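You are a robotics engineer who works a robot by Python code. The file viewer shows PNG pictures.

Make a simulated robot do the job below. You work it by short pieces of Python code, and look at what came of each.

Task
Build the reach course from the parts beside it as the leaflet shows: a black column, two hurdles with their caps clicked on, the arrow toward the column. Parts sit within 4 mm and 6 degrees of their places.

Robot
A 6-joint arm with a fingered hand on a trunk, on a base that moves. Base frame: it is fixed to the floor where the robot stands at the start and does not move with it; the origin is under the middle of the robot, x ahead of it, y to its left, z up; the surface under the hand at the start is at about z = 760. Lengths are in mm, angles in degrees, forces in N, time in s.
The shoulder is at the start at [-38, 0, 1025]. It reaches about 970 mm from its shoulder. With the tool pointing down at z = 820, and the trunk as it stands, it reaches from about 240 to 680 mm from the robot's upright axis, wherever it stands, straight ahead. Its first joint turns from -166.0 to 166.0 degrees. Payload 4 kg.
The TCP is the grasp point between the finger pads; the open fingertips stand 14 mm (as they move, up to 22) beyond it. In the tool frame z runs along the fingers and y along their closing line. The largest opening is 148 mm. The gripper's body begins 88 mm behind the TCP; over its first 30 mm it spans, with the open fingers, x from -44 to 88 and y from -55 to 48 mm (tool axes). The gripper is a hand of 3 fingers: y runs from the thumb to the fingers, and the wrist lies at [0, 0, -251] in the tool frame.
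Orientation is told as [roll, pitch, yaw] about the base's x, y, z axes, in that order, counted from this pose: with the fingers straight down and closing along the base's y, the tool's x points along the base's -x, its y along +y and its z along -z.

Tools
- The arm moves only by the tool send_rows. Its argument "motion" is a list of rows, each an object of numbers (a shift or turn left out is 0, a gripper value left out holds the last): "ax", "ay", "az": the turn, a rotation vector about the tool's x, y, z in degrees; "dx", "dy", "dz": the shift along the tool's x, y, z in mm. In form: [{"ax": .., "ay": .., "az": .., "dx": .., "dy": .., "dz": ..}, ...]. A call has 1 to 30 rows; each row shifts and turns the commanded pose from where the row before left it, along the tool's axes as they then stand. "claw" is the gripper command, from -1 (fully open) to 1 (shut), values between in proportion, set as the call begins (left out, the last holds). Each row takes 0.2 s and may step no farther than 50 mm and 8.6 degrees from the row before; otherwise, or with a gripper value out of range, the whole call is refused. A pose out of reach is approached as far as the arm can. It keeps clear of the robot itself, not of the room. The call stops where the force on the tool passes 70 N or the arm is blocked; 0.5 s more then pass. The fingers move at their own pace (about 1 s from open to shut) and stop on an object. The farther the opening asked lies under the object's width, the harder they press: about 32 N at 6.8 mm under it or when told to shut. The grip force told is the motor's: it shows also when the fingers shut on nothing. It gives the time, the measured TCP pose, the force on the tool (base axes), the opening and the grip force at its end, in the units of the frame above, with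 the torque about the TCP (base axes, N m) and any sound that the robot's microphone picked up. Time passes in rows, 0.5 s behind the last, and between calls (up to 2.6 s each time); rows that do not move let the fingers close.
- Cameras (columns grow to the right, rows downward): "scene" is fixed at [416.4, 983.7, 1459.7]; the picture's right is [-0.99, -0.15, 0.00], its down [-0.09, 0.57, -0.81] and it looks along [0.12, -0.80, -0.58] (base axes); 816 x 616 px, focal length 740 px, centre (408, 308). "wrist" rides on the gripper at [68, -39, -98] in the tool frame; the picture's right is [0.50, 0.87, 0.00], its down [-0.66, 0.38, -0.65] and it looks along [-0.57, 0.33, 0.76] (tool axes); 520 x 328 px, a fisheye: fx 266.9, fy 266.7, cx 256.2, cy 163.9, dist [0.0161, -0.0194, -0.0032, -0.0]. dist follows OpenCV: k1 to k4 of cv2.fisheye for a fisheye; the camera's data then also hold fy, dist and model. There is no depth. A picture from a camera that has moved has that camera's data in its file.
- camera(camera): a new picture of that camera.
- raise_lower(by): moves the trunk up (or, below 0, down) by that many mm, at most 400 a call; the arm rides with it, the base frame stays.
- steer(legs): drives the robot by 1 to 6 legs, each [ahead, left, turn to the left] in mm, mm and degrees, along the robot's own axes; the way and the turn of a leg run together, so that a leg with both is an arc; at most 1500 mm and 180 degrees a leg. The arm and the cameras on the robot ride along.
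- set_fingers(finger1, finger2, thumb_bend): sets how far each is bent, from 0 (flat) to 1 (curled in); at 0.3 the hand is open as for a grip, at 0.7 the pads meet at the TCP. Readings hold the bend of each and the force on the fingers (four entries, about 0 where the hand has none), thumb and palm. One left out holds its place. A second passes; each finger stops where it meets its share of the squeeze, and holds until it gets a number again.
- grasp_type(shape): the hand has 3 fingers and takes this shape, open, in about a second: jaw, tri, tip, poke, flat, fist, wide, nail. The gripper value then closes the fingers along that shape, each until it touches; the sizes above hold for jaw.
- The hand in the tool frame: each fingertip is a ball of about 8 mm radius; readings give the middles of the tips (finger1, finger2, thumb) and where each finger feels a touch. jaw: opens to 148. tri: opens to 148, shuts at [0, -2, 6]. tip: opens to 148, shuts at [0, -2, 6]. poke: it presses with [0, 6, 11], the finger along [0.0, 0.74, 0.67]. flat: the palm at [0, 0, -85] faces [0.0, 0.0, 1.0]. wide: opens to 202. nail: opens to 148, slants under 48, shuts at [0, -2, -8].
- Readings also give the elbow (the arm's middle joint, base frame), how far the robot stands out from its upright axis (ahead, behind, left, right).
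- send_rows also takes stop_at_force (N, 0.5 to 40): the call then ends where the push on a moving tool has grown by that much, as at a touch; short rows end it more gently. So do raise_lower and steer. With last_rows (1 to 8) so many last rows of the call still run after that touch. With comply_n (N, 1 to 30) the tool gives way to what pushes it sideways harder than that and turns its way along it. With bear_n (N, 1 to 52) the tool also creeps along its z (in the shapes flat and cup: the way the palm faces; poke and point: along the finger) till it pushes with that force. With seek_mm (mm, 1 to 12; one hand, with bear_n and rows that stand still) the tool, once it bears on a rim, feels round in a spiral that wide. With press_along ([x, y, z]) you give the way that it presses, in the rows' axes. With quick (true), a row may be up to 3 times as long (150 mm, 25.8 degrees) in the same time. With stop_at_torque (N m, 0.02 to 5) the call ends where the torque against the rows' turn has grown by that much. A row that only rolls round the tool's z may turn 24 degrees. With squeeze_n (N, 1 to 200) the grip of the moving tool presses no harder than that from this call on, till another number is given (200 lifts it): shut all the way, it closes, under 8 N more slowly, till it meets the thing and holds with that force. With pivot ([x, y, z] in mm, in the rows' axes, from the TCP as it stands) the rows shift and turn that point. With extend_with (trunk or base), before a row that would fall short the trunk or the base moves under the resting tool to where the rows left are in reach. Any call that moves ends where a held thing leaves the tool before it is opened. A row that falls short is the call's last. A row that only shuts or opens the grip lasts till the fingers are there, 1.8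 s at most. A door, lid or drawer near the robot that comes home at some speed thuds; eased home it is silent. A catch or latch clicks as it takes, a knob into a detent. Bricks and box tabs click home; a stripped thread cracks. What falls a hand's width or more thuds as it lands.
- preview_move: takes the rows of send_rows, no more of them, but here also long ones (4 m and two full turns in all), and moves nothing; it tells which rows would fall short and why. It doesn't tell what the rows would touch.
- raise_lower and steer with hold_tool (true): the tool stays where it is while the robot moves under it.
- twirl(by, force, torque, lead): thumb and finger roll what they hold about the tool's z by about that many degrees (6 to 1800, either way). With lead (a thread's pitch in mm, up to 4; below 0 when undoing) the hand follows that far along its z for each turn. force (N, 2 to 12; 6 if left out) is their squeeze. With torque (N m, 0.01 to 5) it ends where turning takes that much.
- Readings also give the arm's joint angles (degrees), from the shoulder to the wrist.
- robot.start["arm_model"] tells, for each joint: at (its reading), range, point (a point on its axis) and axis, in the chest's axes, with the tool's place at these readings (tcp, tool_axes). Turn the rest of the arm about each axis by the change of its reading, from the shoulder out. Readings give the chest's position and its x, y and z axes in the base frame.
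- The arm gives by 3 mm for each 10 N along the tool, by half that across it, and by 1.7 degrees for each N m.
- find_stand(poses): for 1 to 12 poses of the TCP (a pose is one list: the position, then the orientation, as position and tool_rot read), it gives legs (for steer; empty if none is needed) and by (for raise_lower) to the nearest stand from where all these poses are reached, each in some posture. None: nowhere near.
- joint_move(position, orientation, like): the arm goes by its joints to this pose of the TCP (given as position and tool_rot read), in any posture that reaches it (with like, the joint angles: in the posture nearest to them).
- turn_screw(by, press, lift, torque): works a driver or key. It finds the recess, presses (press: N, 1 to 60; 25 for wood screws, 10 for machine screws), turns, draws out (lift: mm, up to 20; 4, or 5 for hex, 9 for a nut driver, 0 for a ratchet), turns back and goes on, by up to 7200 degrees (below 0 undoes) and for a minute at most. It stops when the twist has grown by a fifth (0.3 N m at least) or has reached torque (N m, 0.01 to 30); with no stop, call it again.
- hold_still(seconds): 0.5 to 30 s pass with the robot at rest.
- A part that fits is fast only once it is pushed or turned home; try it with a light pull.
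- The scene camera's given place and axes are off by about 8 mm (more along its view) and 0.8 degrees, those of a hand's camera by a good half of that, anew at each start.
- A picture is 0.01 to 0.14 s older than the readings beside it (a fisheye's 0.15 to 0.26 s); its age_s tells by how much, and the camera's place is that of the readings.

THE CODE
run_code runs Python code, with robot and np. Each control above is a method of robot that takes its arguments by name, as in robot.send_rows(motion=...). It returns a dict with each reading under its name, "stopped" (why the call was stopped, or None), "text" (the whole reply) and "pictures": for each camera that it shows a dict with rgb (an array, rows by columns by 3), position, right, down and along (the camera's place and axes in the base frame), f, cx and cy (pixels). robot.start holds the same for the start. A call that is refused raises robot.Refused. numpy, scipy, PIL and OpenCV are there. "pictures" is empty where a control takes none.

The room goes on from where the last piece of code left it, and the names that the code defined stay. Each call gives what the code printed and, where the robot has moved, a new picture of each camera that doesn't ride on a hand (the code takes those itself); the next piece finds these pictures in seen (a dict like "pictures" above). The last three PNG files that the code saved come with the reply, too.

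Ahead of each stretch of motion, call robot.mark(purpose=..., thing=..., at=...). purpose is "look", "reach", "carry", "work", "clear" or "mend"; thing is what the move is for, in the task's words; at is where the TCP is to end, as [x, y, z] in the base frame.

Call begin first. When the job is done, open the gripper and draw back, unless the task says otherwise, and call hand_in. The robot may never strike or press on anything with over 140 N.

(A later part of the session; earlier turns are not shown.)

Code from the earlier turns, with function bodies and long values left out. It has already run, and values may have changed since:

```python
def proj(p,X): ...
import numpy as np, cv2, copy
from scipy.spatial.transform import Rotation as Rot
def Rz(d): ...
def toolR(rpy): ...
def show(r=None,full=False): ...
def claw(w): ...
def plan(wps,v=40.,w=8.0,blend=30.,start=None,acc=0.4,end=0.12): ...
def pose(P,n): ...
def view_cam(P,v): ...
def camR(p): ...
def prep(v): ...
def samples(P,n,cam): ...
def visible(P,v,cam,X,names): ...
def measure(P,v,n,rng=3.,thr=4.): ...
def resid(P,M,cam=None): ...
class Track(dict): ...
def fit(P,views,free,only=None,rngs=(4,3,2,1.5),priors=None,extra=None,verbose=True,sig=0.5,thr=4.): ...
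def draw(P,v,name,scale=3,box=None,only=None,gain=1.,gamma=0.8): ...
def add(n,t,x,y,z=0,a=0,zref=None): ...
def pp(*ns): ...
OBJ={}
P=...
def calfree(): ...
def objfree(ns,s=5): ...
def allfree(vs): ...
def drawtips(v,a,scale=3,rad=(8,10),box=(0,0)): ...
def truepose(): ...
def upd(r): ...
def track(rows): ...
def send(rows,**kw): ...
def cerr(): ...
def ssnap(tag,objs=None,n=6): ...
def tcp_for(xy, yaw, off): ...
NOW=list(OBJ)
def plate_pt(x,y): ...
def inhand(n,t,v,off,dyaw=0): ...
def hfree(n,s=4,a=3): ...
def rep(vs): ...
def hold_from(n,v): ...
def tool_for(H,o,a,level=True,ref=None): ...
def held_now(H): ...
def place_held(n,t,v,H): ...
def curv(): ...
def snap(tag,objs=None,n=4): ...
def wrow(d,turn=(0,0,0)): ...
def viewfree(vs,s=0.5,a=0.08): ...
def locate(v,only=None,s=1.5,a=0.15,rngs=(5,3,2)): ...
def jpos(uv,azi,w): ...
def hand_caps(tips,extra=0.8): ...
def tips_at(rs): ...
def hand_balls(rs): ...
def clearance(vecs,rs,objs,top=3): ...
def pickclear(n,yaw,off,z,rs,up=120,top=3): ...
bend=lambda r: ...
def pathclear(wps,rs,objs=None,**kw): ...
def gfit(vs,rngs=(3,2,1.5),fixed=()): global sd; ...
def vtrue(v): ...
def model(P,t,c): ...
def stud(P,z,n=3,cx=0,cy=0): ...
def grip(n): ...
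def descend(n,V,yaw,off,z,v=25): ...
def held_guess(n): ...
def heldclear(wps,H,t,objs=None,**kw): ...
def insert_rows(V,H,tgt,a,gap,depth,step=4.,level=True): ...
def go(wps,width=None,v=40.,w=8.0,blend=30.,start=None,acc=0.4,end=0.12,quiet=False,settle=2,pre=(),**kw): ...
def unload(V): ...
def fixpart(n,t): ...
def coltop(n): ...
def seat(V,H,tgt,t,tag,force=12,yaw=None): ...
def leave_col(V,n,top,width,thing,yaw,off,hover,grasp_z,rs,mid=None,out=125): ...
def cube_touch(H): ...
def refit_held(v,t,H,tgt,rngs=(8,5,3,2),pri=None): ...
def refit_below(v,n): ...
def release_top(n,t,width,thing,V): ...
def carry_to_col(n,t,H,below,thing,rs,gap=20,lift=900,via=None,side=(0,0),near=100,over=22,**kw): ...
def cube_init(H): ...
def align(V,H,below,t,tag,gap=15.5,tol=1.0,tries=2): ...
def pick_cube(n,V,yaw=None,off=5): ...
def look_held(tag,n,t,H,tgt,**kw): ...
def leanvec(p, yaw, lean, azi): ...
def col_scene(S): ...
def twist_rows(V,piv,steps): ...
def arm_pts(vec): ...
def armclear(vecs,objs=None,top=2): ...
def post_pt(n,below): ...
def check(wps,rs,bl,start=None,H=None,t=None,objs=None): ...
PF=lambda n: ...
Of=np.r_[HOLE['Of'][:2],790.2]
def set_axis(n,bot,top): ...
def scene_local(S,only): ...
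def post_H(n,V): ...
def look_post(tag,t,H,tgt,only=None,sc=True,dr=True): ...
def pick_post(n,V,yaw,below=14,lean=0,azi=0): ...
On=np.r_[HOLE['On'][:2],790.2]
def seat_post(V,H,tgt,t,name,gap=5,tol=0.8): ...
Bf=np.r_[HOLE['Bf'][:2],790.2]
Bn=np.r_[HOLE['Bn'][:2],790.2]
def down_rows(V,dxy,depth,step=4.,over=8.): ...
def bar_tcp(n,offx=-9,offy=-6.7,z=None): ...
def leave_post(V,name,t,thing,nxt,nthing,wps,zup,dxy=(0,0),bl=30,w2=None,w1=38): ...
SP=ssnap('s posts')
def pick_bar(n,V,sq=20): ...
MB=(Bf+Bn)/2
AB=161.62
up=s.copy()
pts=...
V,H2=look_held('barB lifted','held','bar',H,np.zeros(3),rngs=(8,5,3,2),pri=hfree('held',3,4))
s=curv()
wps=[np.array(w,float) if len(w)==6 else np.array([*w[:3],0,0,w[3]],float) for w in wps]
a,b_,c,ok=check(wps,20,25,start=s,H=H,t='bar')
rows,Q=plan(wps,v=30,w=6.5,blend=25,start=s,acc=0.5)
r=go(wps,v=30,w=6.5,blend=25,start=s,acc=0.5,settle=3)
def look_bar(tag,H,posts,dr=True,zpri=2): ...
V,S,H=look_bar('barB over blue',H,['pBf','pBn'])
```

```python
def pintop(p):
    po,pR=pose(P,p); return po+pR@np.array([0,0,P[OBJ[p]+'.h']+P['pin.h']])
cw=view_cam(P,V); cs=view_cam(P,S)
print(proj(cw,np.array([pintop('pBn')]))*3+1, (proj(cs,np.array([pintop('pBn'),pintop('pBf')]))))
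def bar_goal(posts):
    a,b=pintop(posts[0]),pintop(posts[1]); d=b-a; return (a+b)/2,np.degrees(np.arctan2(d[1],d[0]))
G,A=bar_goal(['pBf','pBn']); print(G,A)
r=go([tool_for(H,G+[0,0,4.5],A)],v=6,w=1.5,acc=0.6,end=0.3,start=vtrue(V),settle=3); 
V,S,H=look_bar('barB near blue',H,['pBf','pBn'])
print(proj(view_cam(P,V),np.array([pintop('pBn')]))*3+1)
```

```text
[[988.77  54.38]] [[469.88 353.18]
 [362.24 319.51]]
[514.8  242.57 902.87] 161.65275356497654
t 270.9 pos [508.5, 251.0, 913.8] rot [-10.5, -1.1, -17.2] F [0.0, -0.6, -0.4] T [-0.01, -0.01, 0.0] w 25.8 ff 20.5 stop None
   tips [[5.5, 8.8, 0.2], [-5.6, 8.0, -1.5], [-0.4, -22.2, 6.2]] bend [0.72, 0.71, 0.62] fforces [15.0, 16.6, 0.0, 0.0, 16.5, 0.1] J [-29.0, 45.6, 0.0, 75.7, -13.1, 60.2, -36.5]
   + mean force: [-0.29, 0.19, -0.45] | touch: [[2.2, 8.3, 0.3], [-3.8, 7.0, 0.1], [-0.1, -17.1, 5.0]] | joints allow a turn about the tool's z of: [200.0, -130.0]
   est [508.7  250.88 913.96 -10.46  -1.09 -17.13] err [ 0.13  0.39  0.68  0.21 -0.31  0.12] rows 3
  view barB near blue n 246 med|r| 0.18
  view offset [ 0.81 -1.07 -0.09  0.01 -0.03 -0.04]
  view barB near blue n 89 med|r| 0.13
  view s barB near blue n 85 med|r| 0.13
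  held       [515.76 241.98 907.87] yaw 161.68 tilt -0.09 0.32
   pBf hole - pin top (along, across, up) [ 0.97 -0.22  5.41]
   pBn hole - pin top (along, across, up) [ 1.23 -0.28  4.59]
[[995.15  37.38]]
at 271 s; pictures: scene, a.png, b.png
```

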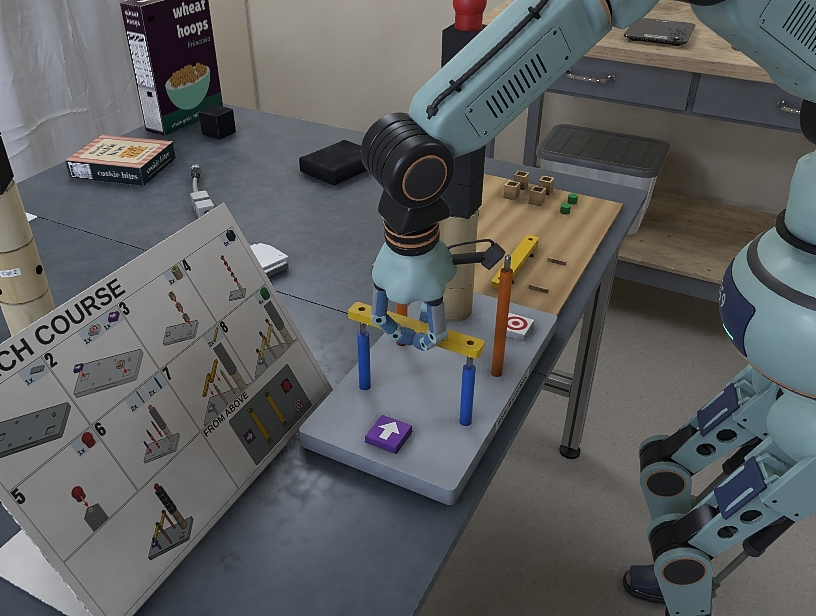

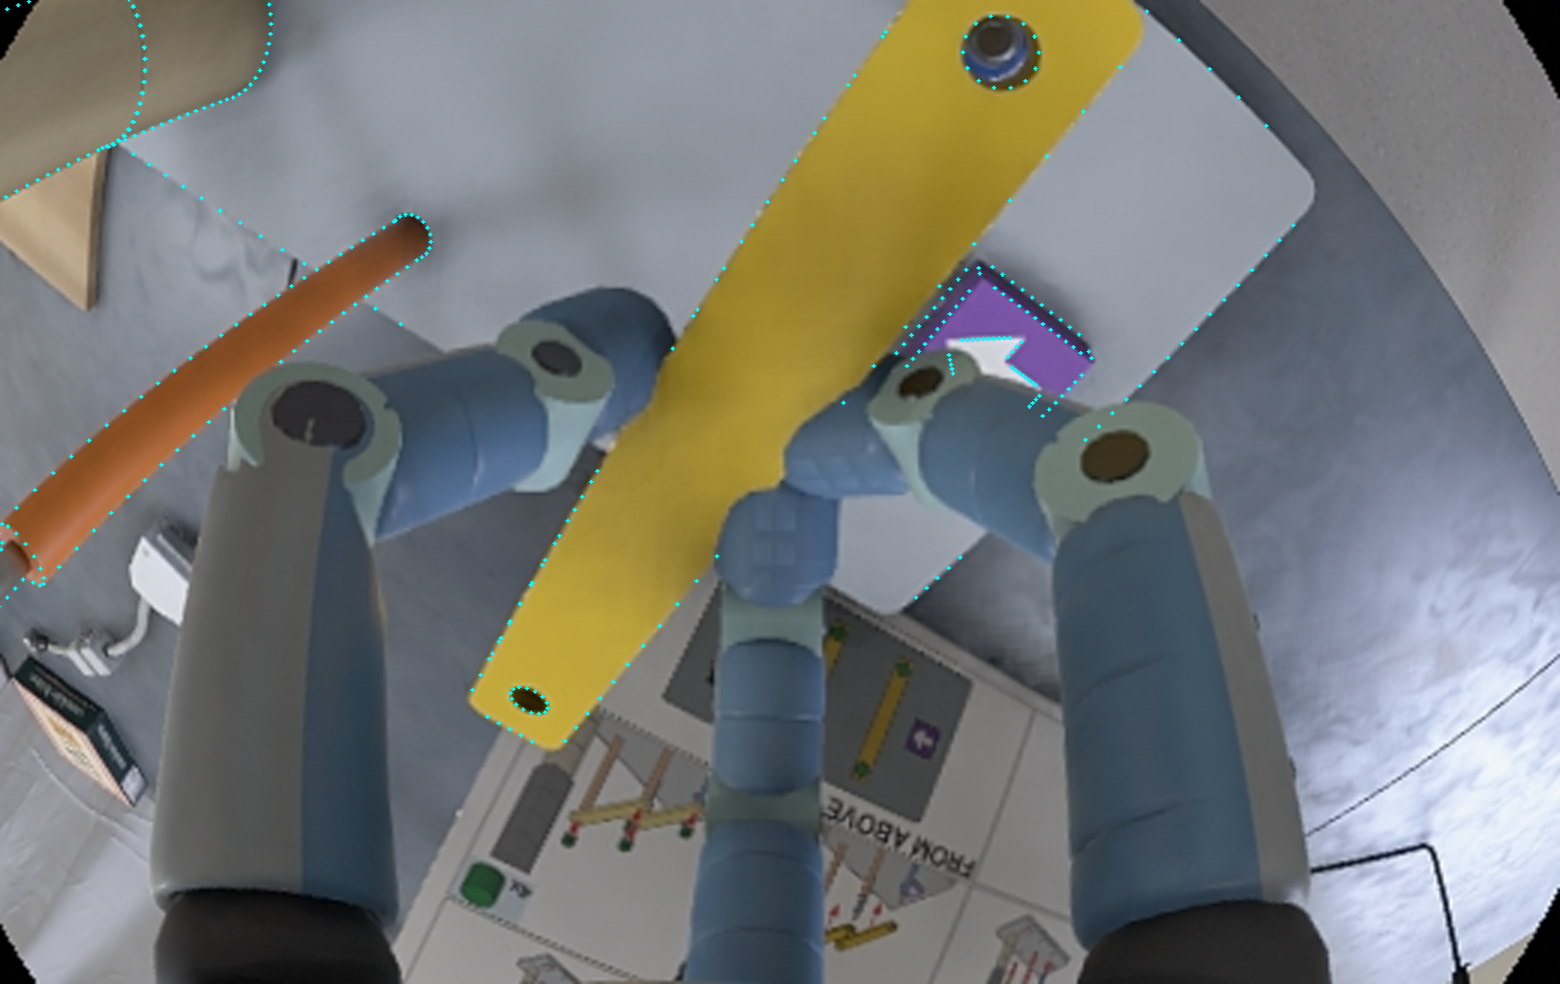

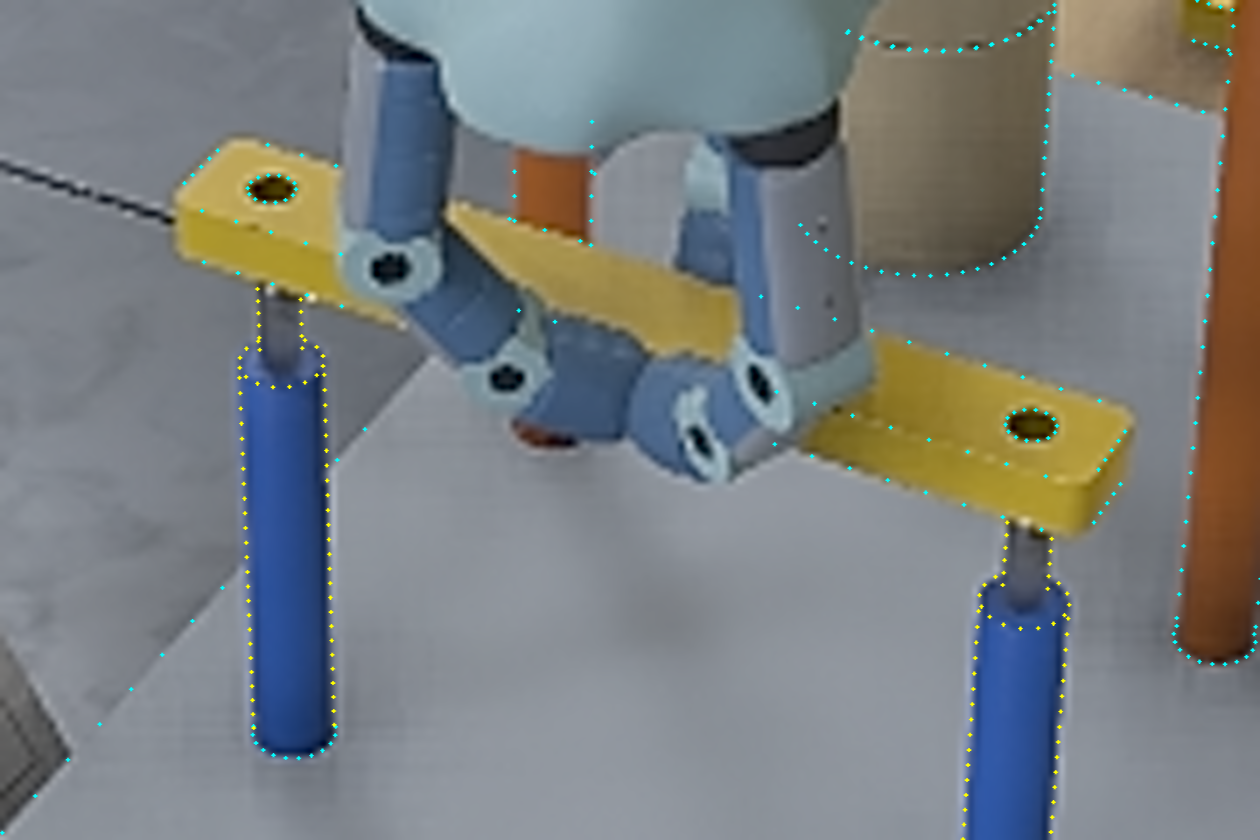

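```python
dxy=(Rz(-18.38)@np.array([-0.8,0.25,0]))[:2]
r=send(down_rows(V,dxy,33,step=3.,over=3.),stop_at_force=6); show(r)
V,S,H=look_bar('barB on blue',H,['pBf','pBn'])
```

```text
t 273.8 pos [508.5, 251.3, 886.9] rot [-10.5, -1.1, -17.2] F [-0.3, -0.3, 1.6] T [0.02, 0.02, 0.02] w 26.5 ff 19.6 stop stopped in row 11: the force on the tool changed by as much as was asked; the commanded pose now lies on the row's line, as far along as the tool got
   tips [[5.5, 8.8, 0.2], [-5.6, 8.0, -1.5], [-0.4, -22.2, 6.2]] bend [0.72, 0.71, 0.62] fforces [16.1, 17.0, 0.0, 0.1, 17.9, 0.1] J [-29.0, 48.0, 0.0, 75.8, -13.5, 57.7, -35.8]
   + touch: [[2.9, 7.0, 0.6], [-3.1, 6.4, -0.6], [0.1, -17.0, 4.9]] | joints allow a turn about the tool's z of: [200.0, -130.0] | stopped in row 11: the force on the tool changed by as much as was asked; the commanded pose now lies on the row's line, as far along as the tool got
  view barB on blue n 201 med|r| 0.23
  view offset [ 0.85 -0.69  0.1   0.13  0.1   0.04]
  view barB on blue n 78 med|r| 0.19
  view s barB on blue n 75 med|r| 0.18
  held       [514.95 242.95 880.93] yaw 161.86 tilt 0.07 0.14
   pBf hole - pin top (along, across, up) [ -0.11   0.67 -21.75]
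   pBn hole - pin top (along, across, up) [  0.16   0.14 -22.13]
at 274 s; pictures: scene, a.png, b.png
```

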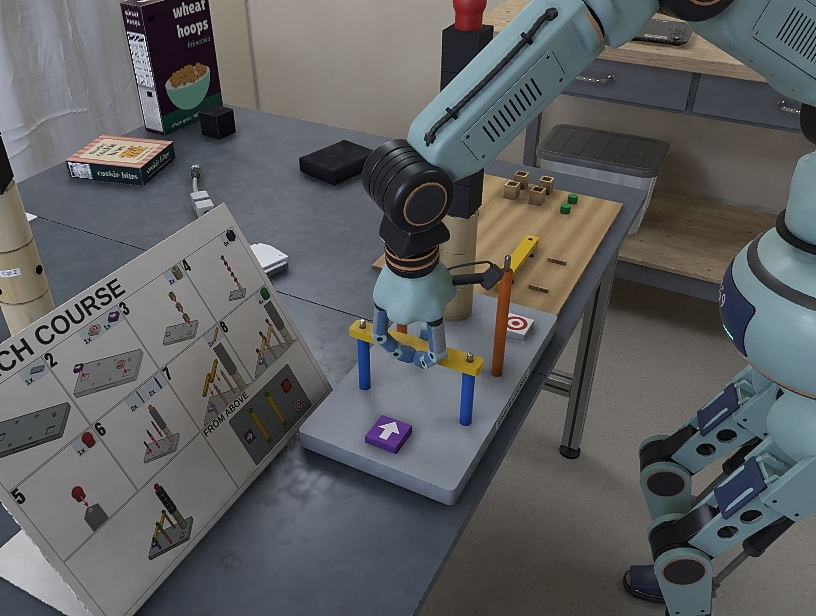

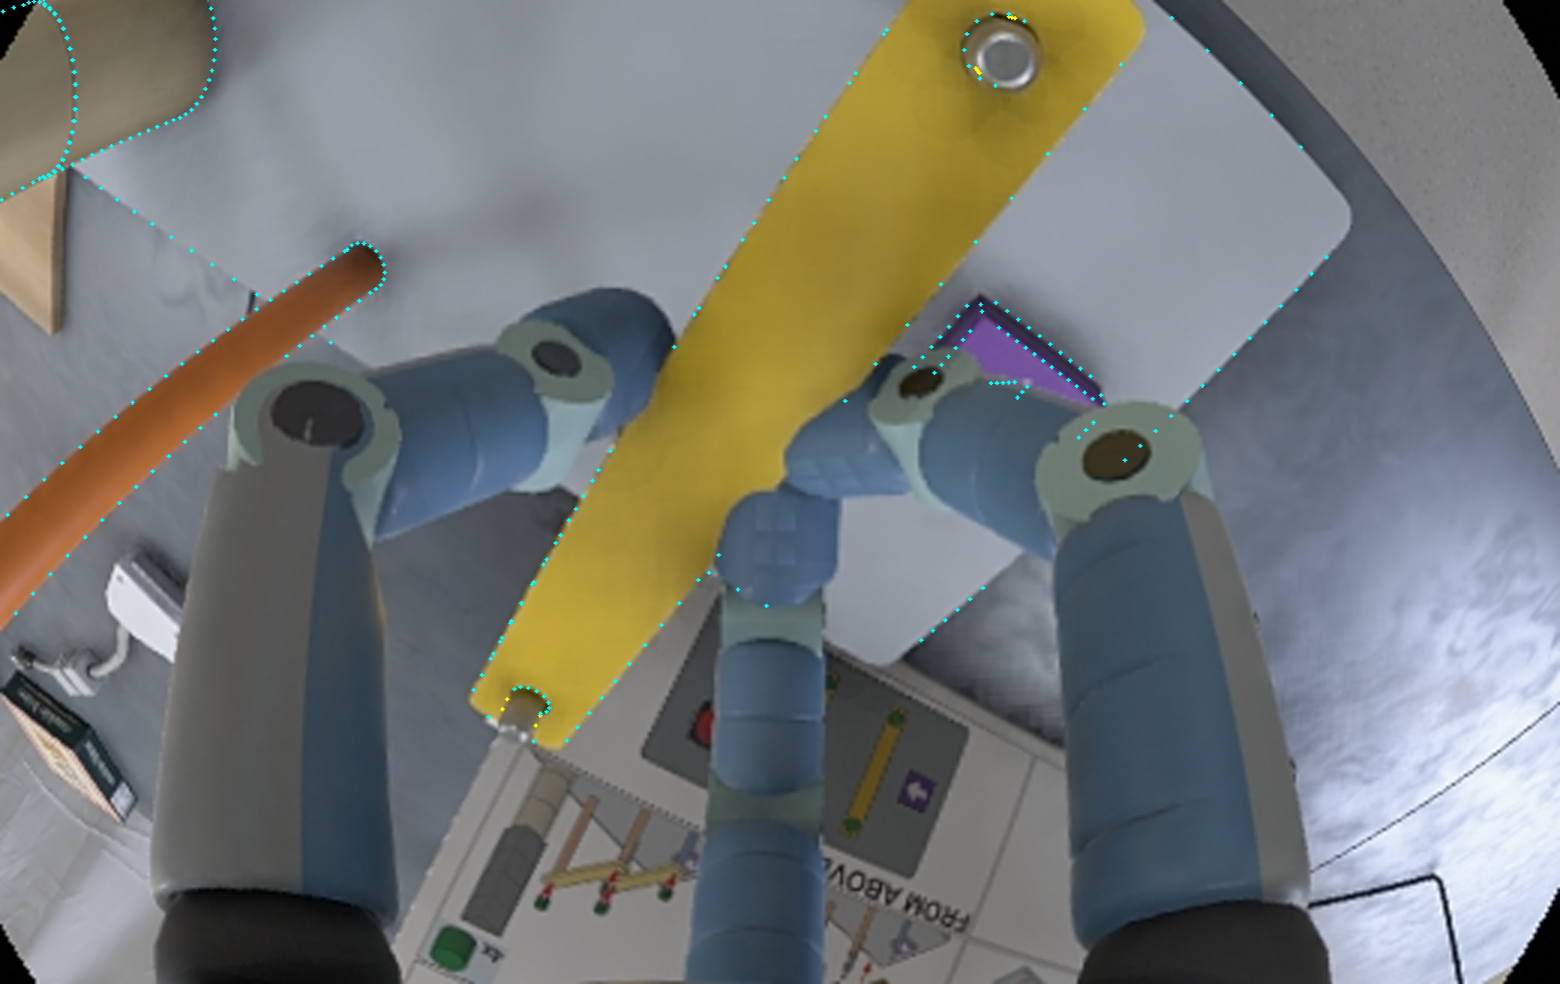

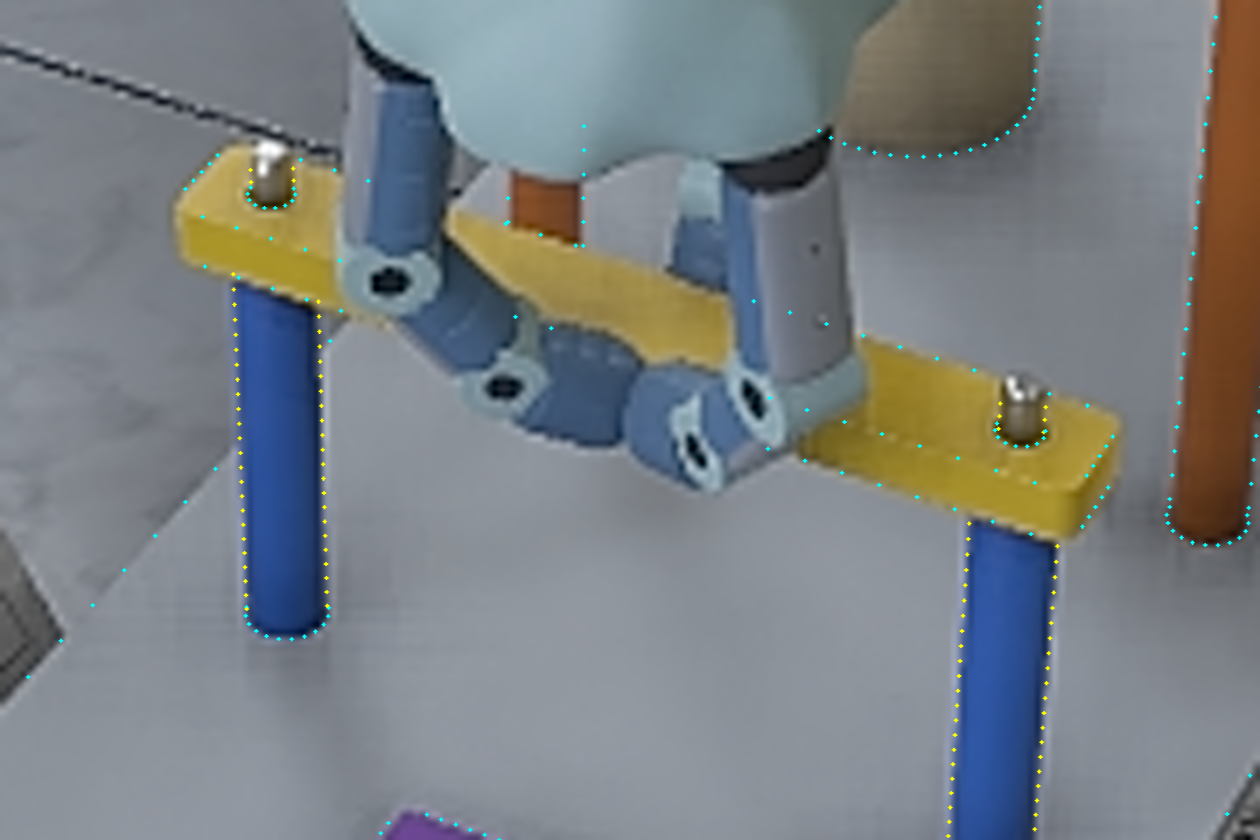

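```python
TB=bar_tcp('barA',-7); hv=TB.copy(); hv[2]=832
r=leave_post(V,'barBlue','bar','first yellow bar',TB[:3],'second yellow bar',[[465,240,1022,-24],[360,160,1028,-50],[333,20,990,-78],[360,-110,895,-102],[TB[0],TB[1]+3,855,-108],hv],935,bl=30,w1=64)
V=snap('above barA'); locate(V,s=2.5); print(vtrue(V))
fit(P,[V],{'barA.x':1,'barA.y':1,'barA.a':1},only=['barA']); pp('barA'); draw(P,V,'a.png',2)
SP=ssnap('s posts2'); draw(P,SP,'b.png',5,box=(330,215,540,440))
```

```text
hand [(1.5, 'f1', 'barBlue'), (22.2, 'f1', 'pBn'), (36.7, 'f2', 'pBf')] | arm [(148.0, 'c8'), (157.1, 'knobT')] | held None | every row is in reach
Traceback (most recent call last):
  File "code121", line 2, in <module>
    r=leave_post(V,'barBlue','bar','first yellow bar',TB[:3],'second yellow bar',[[465,240,1022,-24],[360,160,1028,-50],[333,20,990,-78],[360,-110,895,-102],[TB[0],TB[1]+3,855,-108],hv],935,bl=30,w1=64)
  File "code113", line 5, in leave_post
    a,b_,c,ok=check([up],w1/2+8,5,start=s); assert ok and a[0][0]>4,a
                                                   ^^^^^^^^^^^^^^^^
AssertionError: [(1.5, 'f1', 'barBlue'), (22.2, 'f1', 'pBn'), (36.7, 'f2', 'pBf')]
at 274 s; pictures: scene
```

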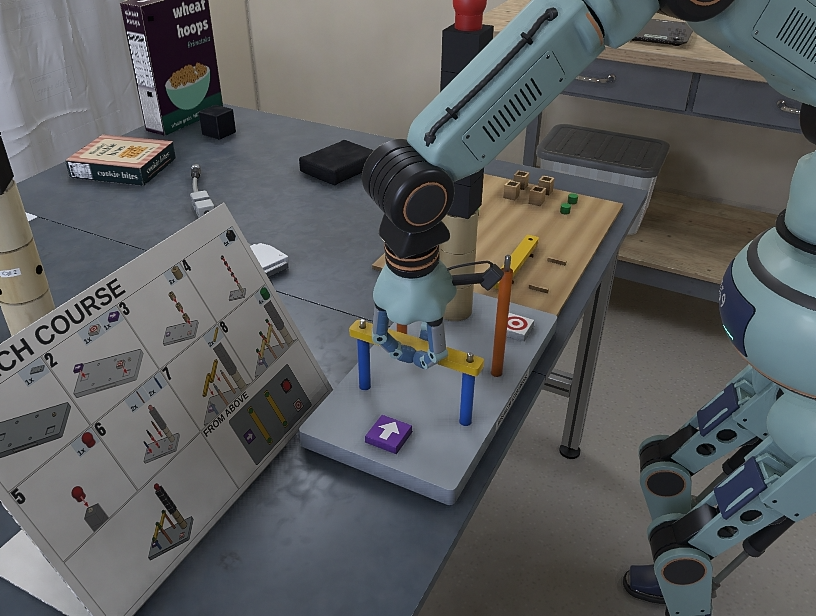

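```python
r=leave_post(V,'barBlue','bar','first yellow bar',TB[:3],'second yellow bar',[[465,240,1022,-24],[360,160,1028,-50],[333,20,990,-78],[360,-110,895,-102],[TB[0],TB[1]+3,855,-108],hv],935,bl=30,w1=78,w2=64,dxy=(Rz(-18.38)@np.array([0,5.,0]))[:2])
V=snap('above barA'); locate(V,s=2.5); print(vtrue(V))
fit(P,[V],{'barA.x':1,'barA.y':1,'barA.a':1},only=['barA']); pp('barA'); draw(P,V,'a.png',2)
SP=ssnap('s posts2'); draw(P,SP,'b.png',5,box=(330,215,540,440))
```

```text
hand [(5.7, 'f1', 'barBlue'), (20.5, 'f1', 'pBn'), (34.5, 'f2', 'pBf')] | arm [(148.4, 'c8'), (157.5, 'knobT')] | held None | every row is in reach
hand [(27.5, 'th', 'pOn'), (29.8, 'f1', 'barA'), (33.1, 'f1', 'barBlue')] | arm [(68.2, 'c8'), (73.2, 'c7')] | held None | every row is in reach
t 280.5 pos [399.4, -155.4, 833.0] rot [-0.1, -0.1, -108.6] F [-0.3, 0.4, 0.3] T [0.01, 0.03, -0.01] w 63.8 ff 0.0 stop None
   tips [[34.2, 19.3, 5.9], [-35.1, 20.4, 6.6], [-0.4, -40.0, 6.2]] bend [0.53, 0.53, 0.53] fforces [0.0, 0.0, 0.0, 0.0, 0.1, 0.1] J [20.0, 35.9, 0.0, 115.0, 5.9, 22.8, -6.7]
   + mean force: [-0.27, 0.4, 0.02] | joints allow a turn about the tool's z of: [180.0, -160.0]
   est [ 399.49 -155.2   833.     -0.1    -0.08 -108.62] err [-1.27 -0.47  1.   -0.1  -0.08 -0.25] rows 18
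  view above barA n 429 med|r| 0.15
  view offset [-0.21  0.13 -1.06 -0.04 -0.1   0.1 ]
[ 399.27 -155.07  831.94    0.     -0.09 -108.51]
  view above barA n 72 med|r| 0.10
  barA       [ 392.16 -159.35  777.59] yaw 71.62 tilt 0.00 0.00
at 281 s; pictures: scene, a.png, b.png
```

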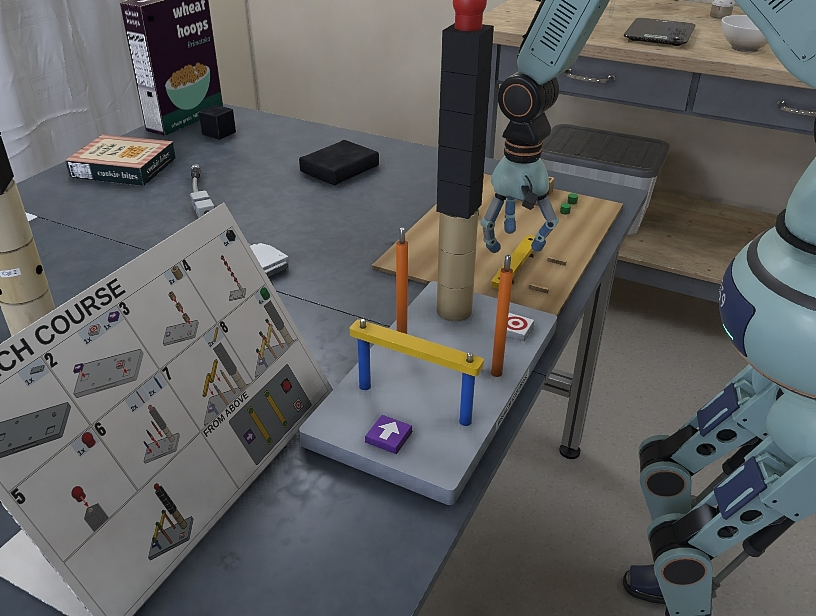

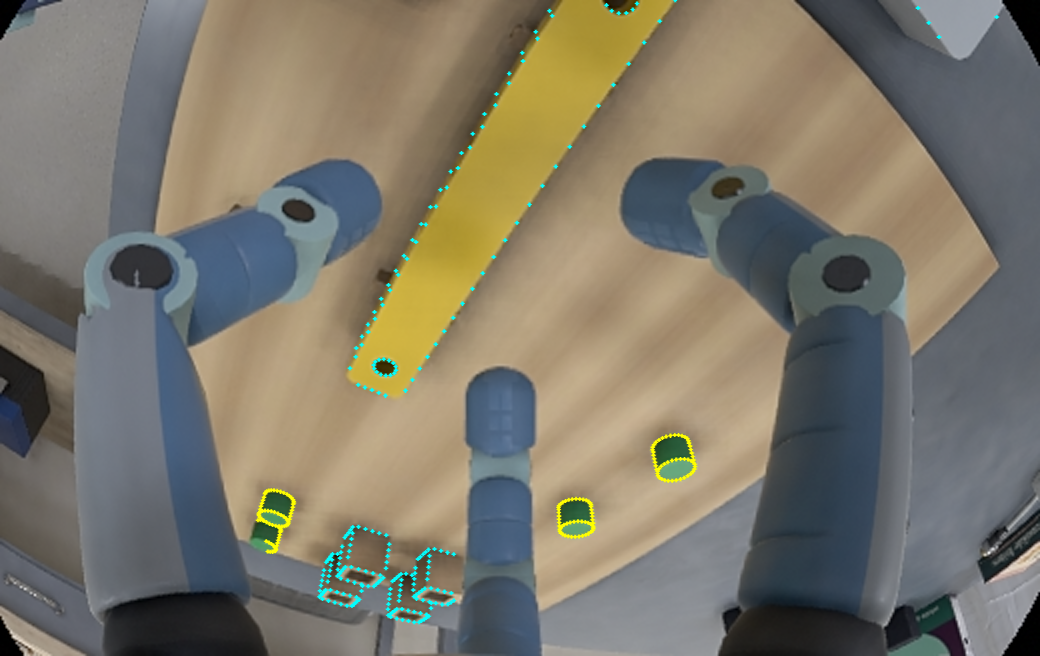

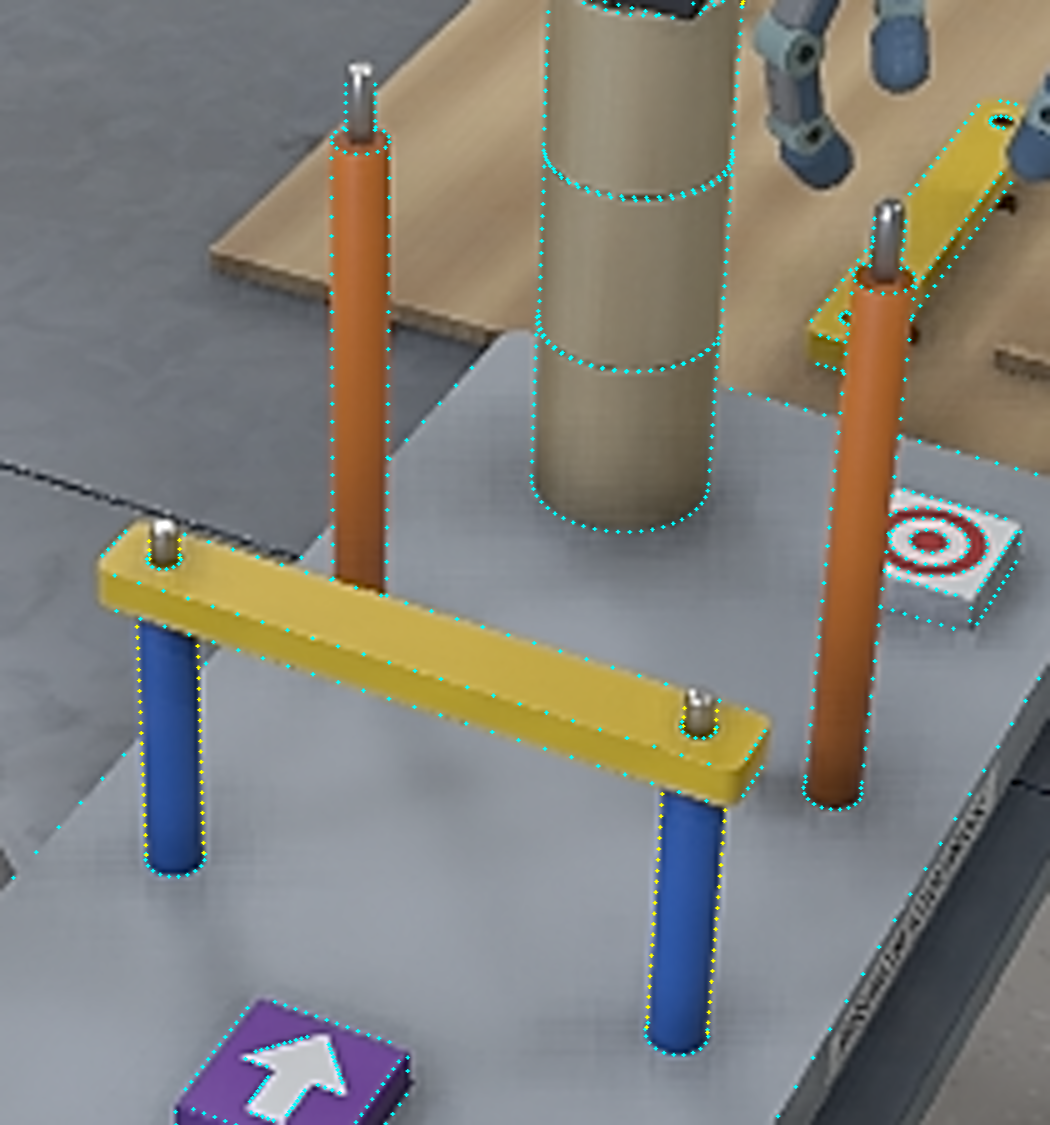

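```python
TB=bar_tcp('barA',-7); TB[2]-=1.2; s=vtrue(V); mid=TB.copy(); mid[2]=s[2]-14
a,b_,c,ok=check([mid,TB],40,6,start=s); assert ok and a[0][0]>4
r=go([mid,TB],v=20,blend=6,start=s,settle=1)
assert not r['stopped'] and np.linalg.norm(r['contact_force'])<3
V=snap('at barA'); locate(V); e=vtrue(V)[[0,1,2,5]]-bar_tcp('barA',-7); print(e)
if np.hypot(*e[:2])<3 and abs(e[2])<2.2:
    r=send([{},{},{}],claw=claw(26),squeeze_n=20); show(r)
    V=snap('barA gripped'); locate(V,only=[k for k in NOW if k!='barA']); print(vtrue(V))
    fit(P,[V],hfree('barA',3,3),only=['barA'],rngs=(8,5,3,2)); pp('barA'); H=hold_from('barA',V); print(H[0])
draw(P,V,'b.png',3)
```

```text
hand [(4.8, 'f1', 'barA'), (85.4, 'cam', 'c2'), (85.7, 'cam', 'c3')] | arm [(122.2, 'c6'), (122.5, 'c5')] | held None | every row is in reach
t 281.8 pos [401.6, -155.2, 787.8] rot [-0.1, -0.1, -108.5] F [0.7, -0.5, -1.0] T [0.0, 0.01, 0.03] w 63.8 ff 0.0 stop None
   tips [[34.2, 19.3, 5.9], [-35.1, 20.4, 6.6], [-0.4, -40.0, 6.2]] bend [0.53, 0.53, 0.53] fforces [0.0, 0.0, 0.0, 0.0, 0.0, 0.0] J [19.8, 42.2, 0.0, 113.1, 7.1, 18.4, -7.8]
   + joints allow a turn about the tool's z of: [180.0, -160.0]
   est [ 402.31 -155.84  787.78   -0.12   -0.11 -108.52] err [ 1.58 -1.02  0.33 -0.12 -0.11 -0.14] rows 5
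  view at barA n 292 med|r| 0.13
  view offset [-1.17  0.31  1.8  -0.    0.09  0.02]
[ 0.41 -0.71  0.93 -0.12]
t 283.7 pos [401.6, -155.3, 787.8] rot [-0.1, -0.1, -108.6] F [0.2, -0.3, -0.1] T [0.02, 0.02, 0.01] w 28.6 ff 14.5 stop None
   tips [[6.0, 9.5, 0.4], [-6.5, 8.3, 0.9], [0.3, -22.8, 4.7]] bend [0.71, 0.71, 0.61] fforces [9.5, 9.8, 0.0, 0.0, 14.7, 0.0] J [19.8, 42.2, 0.0, 113.1, 7.1, 18.3, -7.8]
   + mean force: [0.0, -0.02, 0.0] | touch: [[4.1, 5.9, 0.4], [-4.6, 6.0, 1.1], [-0.4, -18.0, 5.1]] | joints allow a turn about the tool's z of: [180.0, -160.0]
  view barA gripped n 130 med|r| 0.15
  view offset [-0.77 -0.06 -0.22 -0.03  0.02 -0.03]
[ 401.49 -155.97  787.58   -0.12   -0.15 -108.62]
  view barA gripped n 83 med|r| 0.09
  barA       [ 394.63 -160.21  780.07] yaw 71.89 tilt -8.75 -0.91
[-6.19 -5.13  7.53]
at 284 s; pictures: scene, b.png
```

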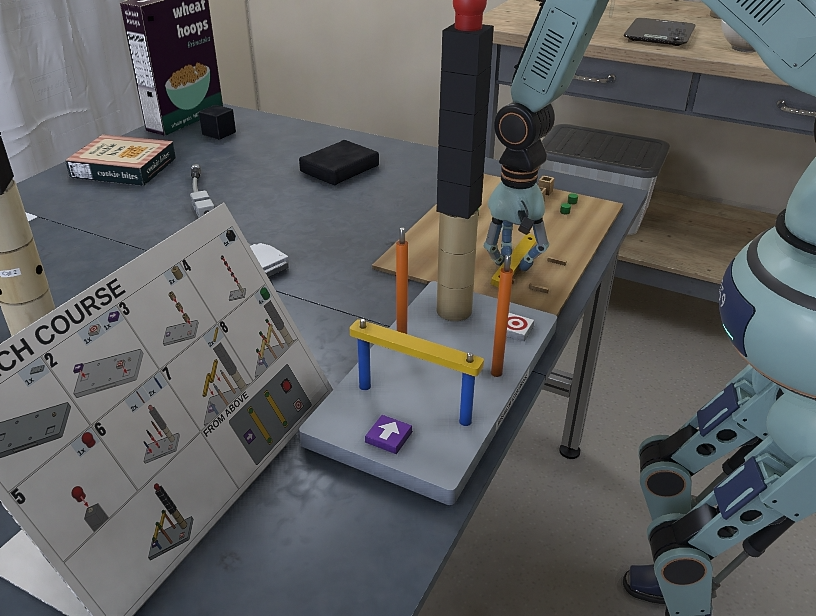

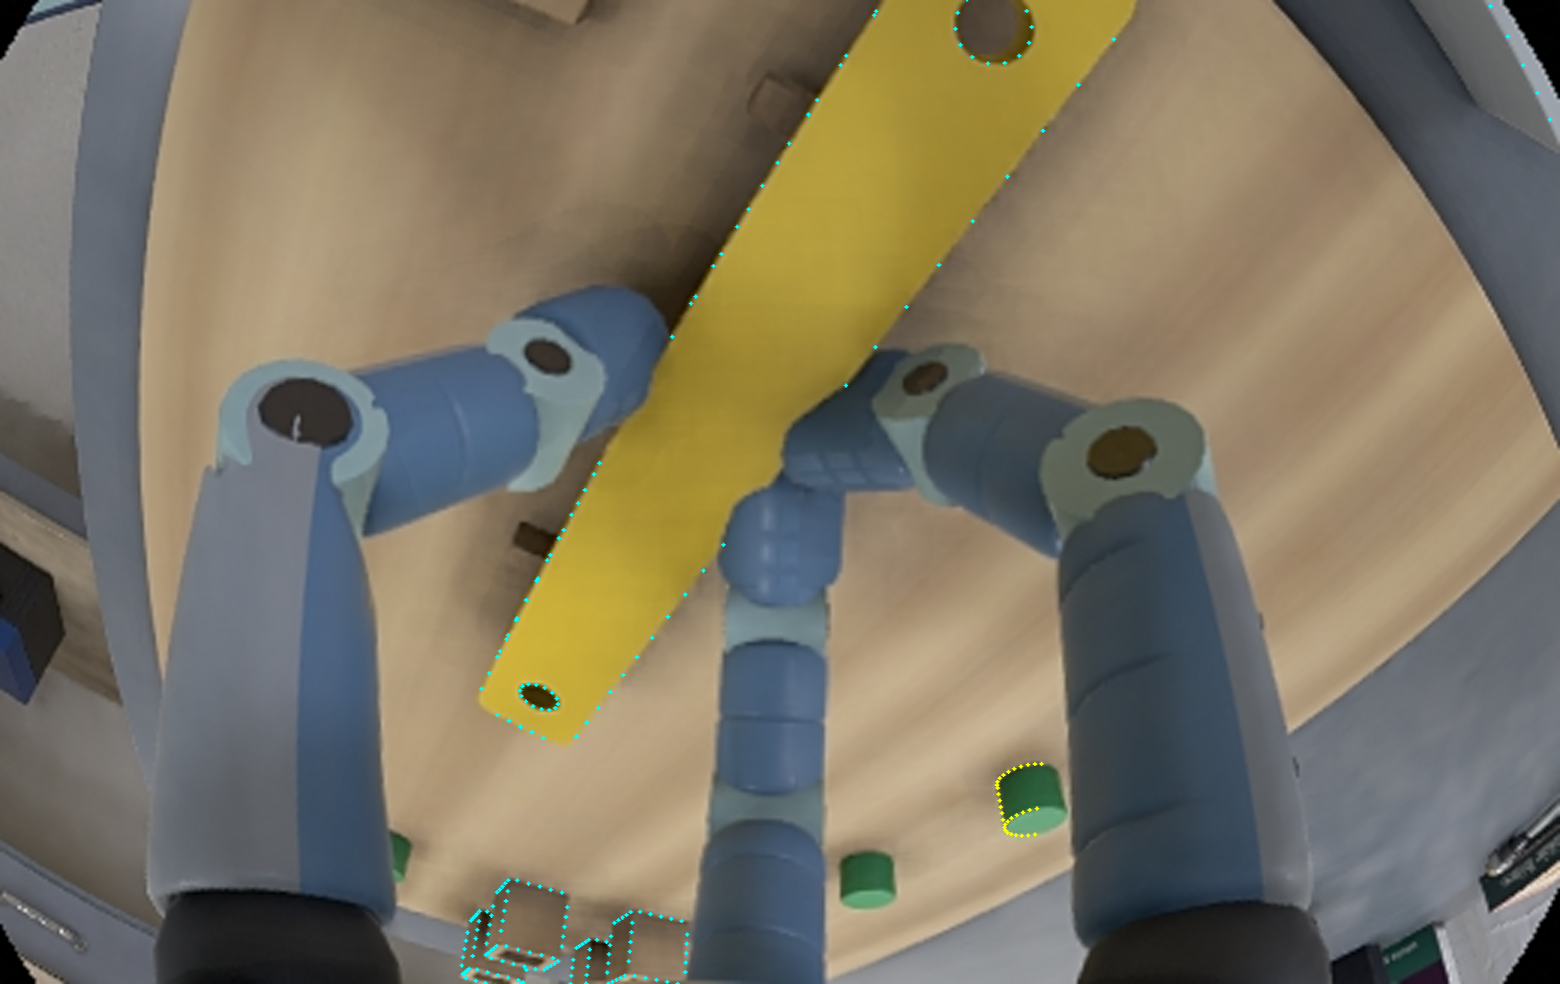

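```python
NOW.remove('barA'); s=vtrue(V)
for n in ('pOf','pOn'):
    fit(P,[SP],{n+'.ry':1.5},only=[n],rngs=(2,1.5),verbose=False); pp(n)
G,A=bar_goal(['pOf','pOn']); print(G,A)
up=s.copy(); up[2]+=32
wps=[up,[360,-120,885,-104],[334,15,1000,-92],[362,158,1030,-58]]+[tool_for(H,p,a) for p,a in [([450,158,1022],156),([G[0],G[1],1008],A),(G+[0,0,12],A)]]
wps=[np.array(w,float) if len(w)==6 else np.array([*w[:3],0,0,w[3]],float) for w in wps]
a,b_,c,ok=check(wps,20,22,start=s,H=H,t='bar')
rows,Q=plan(wps,v=30,w=6.5,blend=22,start=s,acc=0.3); print(len(rows))
Tend=tool_for(H,G+[0,0,-22],A); print(Tend, clearance([Tend],47,[n for n in NOW]), armclear([Tend]))
assert ok and a[0][0]>18 and b_[0][0]>35 and c[0][0]>10 and len(rows)<=27
robot.mark(purpose='carry',thing='second yellow bar onto the orange posts',at=[float(round(x)) for x in Tend[:3]])
r=go(wps,v=30,w=6.5,blend=22,start=s,acc=0.3,settle=3,claw=1,squeeze_n=20)
V,S,H=look_bar('barA over orange',H,['pOf','pOn'])
print(proj(view_cam(P,V),np.array([pintop('pOn')]))*3+1)
```

```text
pOf        [551.55 114.53 770.2 ] yaw 0.00 tilt 0.00 0.03
  pOn        [409.2  161.84 770.2 ] yaw 0.00 tilt 0.00 -0.14
[480.17 138.18 982.75] 161.6904924555652
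hand [(30.4, 'f2', 'pOn'), (40.8, 'th', 'c5'), (43.7, 'th', 'c6')] | arm [(68.7, 'c8'), (75.6, 'c7')] | held [(14.4, 'pOf'), (14.4, 'pOn'), (35.2, 'c5')] | every row is in reach
26
[476.18 146.11 967.28  -8.86  -1.13 -18.65] [(22.5, 'f1', 'pOn'), (30.2, 'th', 'c4'), (30.5, 'th', 'c5')] [(83.6, 'c8'), (91.4, 'knobT')]
t 289.7 pos [474.3, 145.6, 1002.2] rot [-8.6, -1.3, -18.5] F [0.9, -0.1, -0.1] T [0.0, -0.01, -0.02] w 28.6 ff 20.1 stop None
   tips [[6.0, 9.5, 0.4], [-6.3, 8.7, 0.5], [0.3, -22.8, 4.7]] bend [0.71, 0.71, 0.61] fforces [12.9, 13.4, 0.1, 0.0, 17.3, 0.0] J [-20.8, 26.7, 0.0, 94.2, -11.7, 57.8, -44.0]
   + mean force: [0.09, 0.01, -0.38] | touch: [[4.5, 6.4, 0.5], [-3.2, 6.4, 0.7], [-0.1, -18.1, 4.3]] | joints allow a turn about the tool's z of: [210.0, -120.0]
   est [ 474.54  145.95 1002.49   -8.68   -1.28  -18.53] err [-1.63 -0.16  1.21  0.19 -0.15  0.12] rows 26
  view barA over orange n 539 med|r| 0.21
  view offset [-0.93  0.01 -0.43  0.   -0.09 -0.04]
  view barA over orange n 86 med|r| 0.16
  view s barA over orange n 84 med|r| 0.17
  held       [477.79 138.06 995.58] yaw 161.38 tilt -0.71 -0.79
   pOf hole - pin top (along, across, up) [-2.51 -1.28 11.8 ]
   pOn hole - pin top (along, across, up) [-1.93 -0.45 13.86]
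[[971.31  31.3 ]]
at 290 s; pictures: scene, a.png, b.png
```

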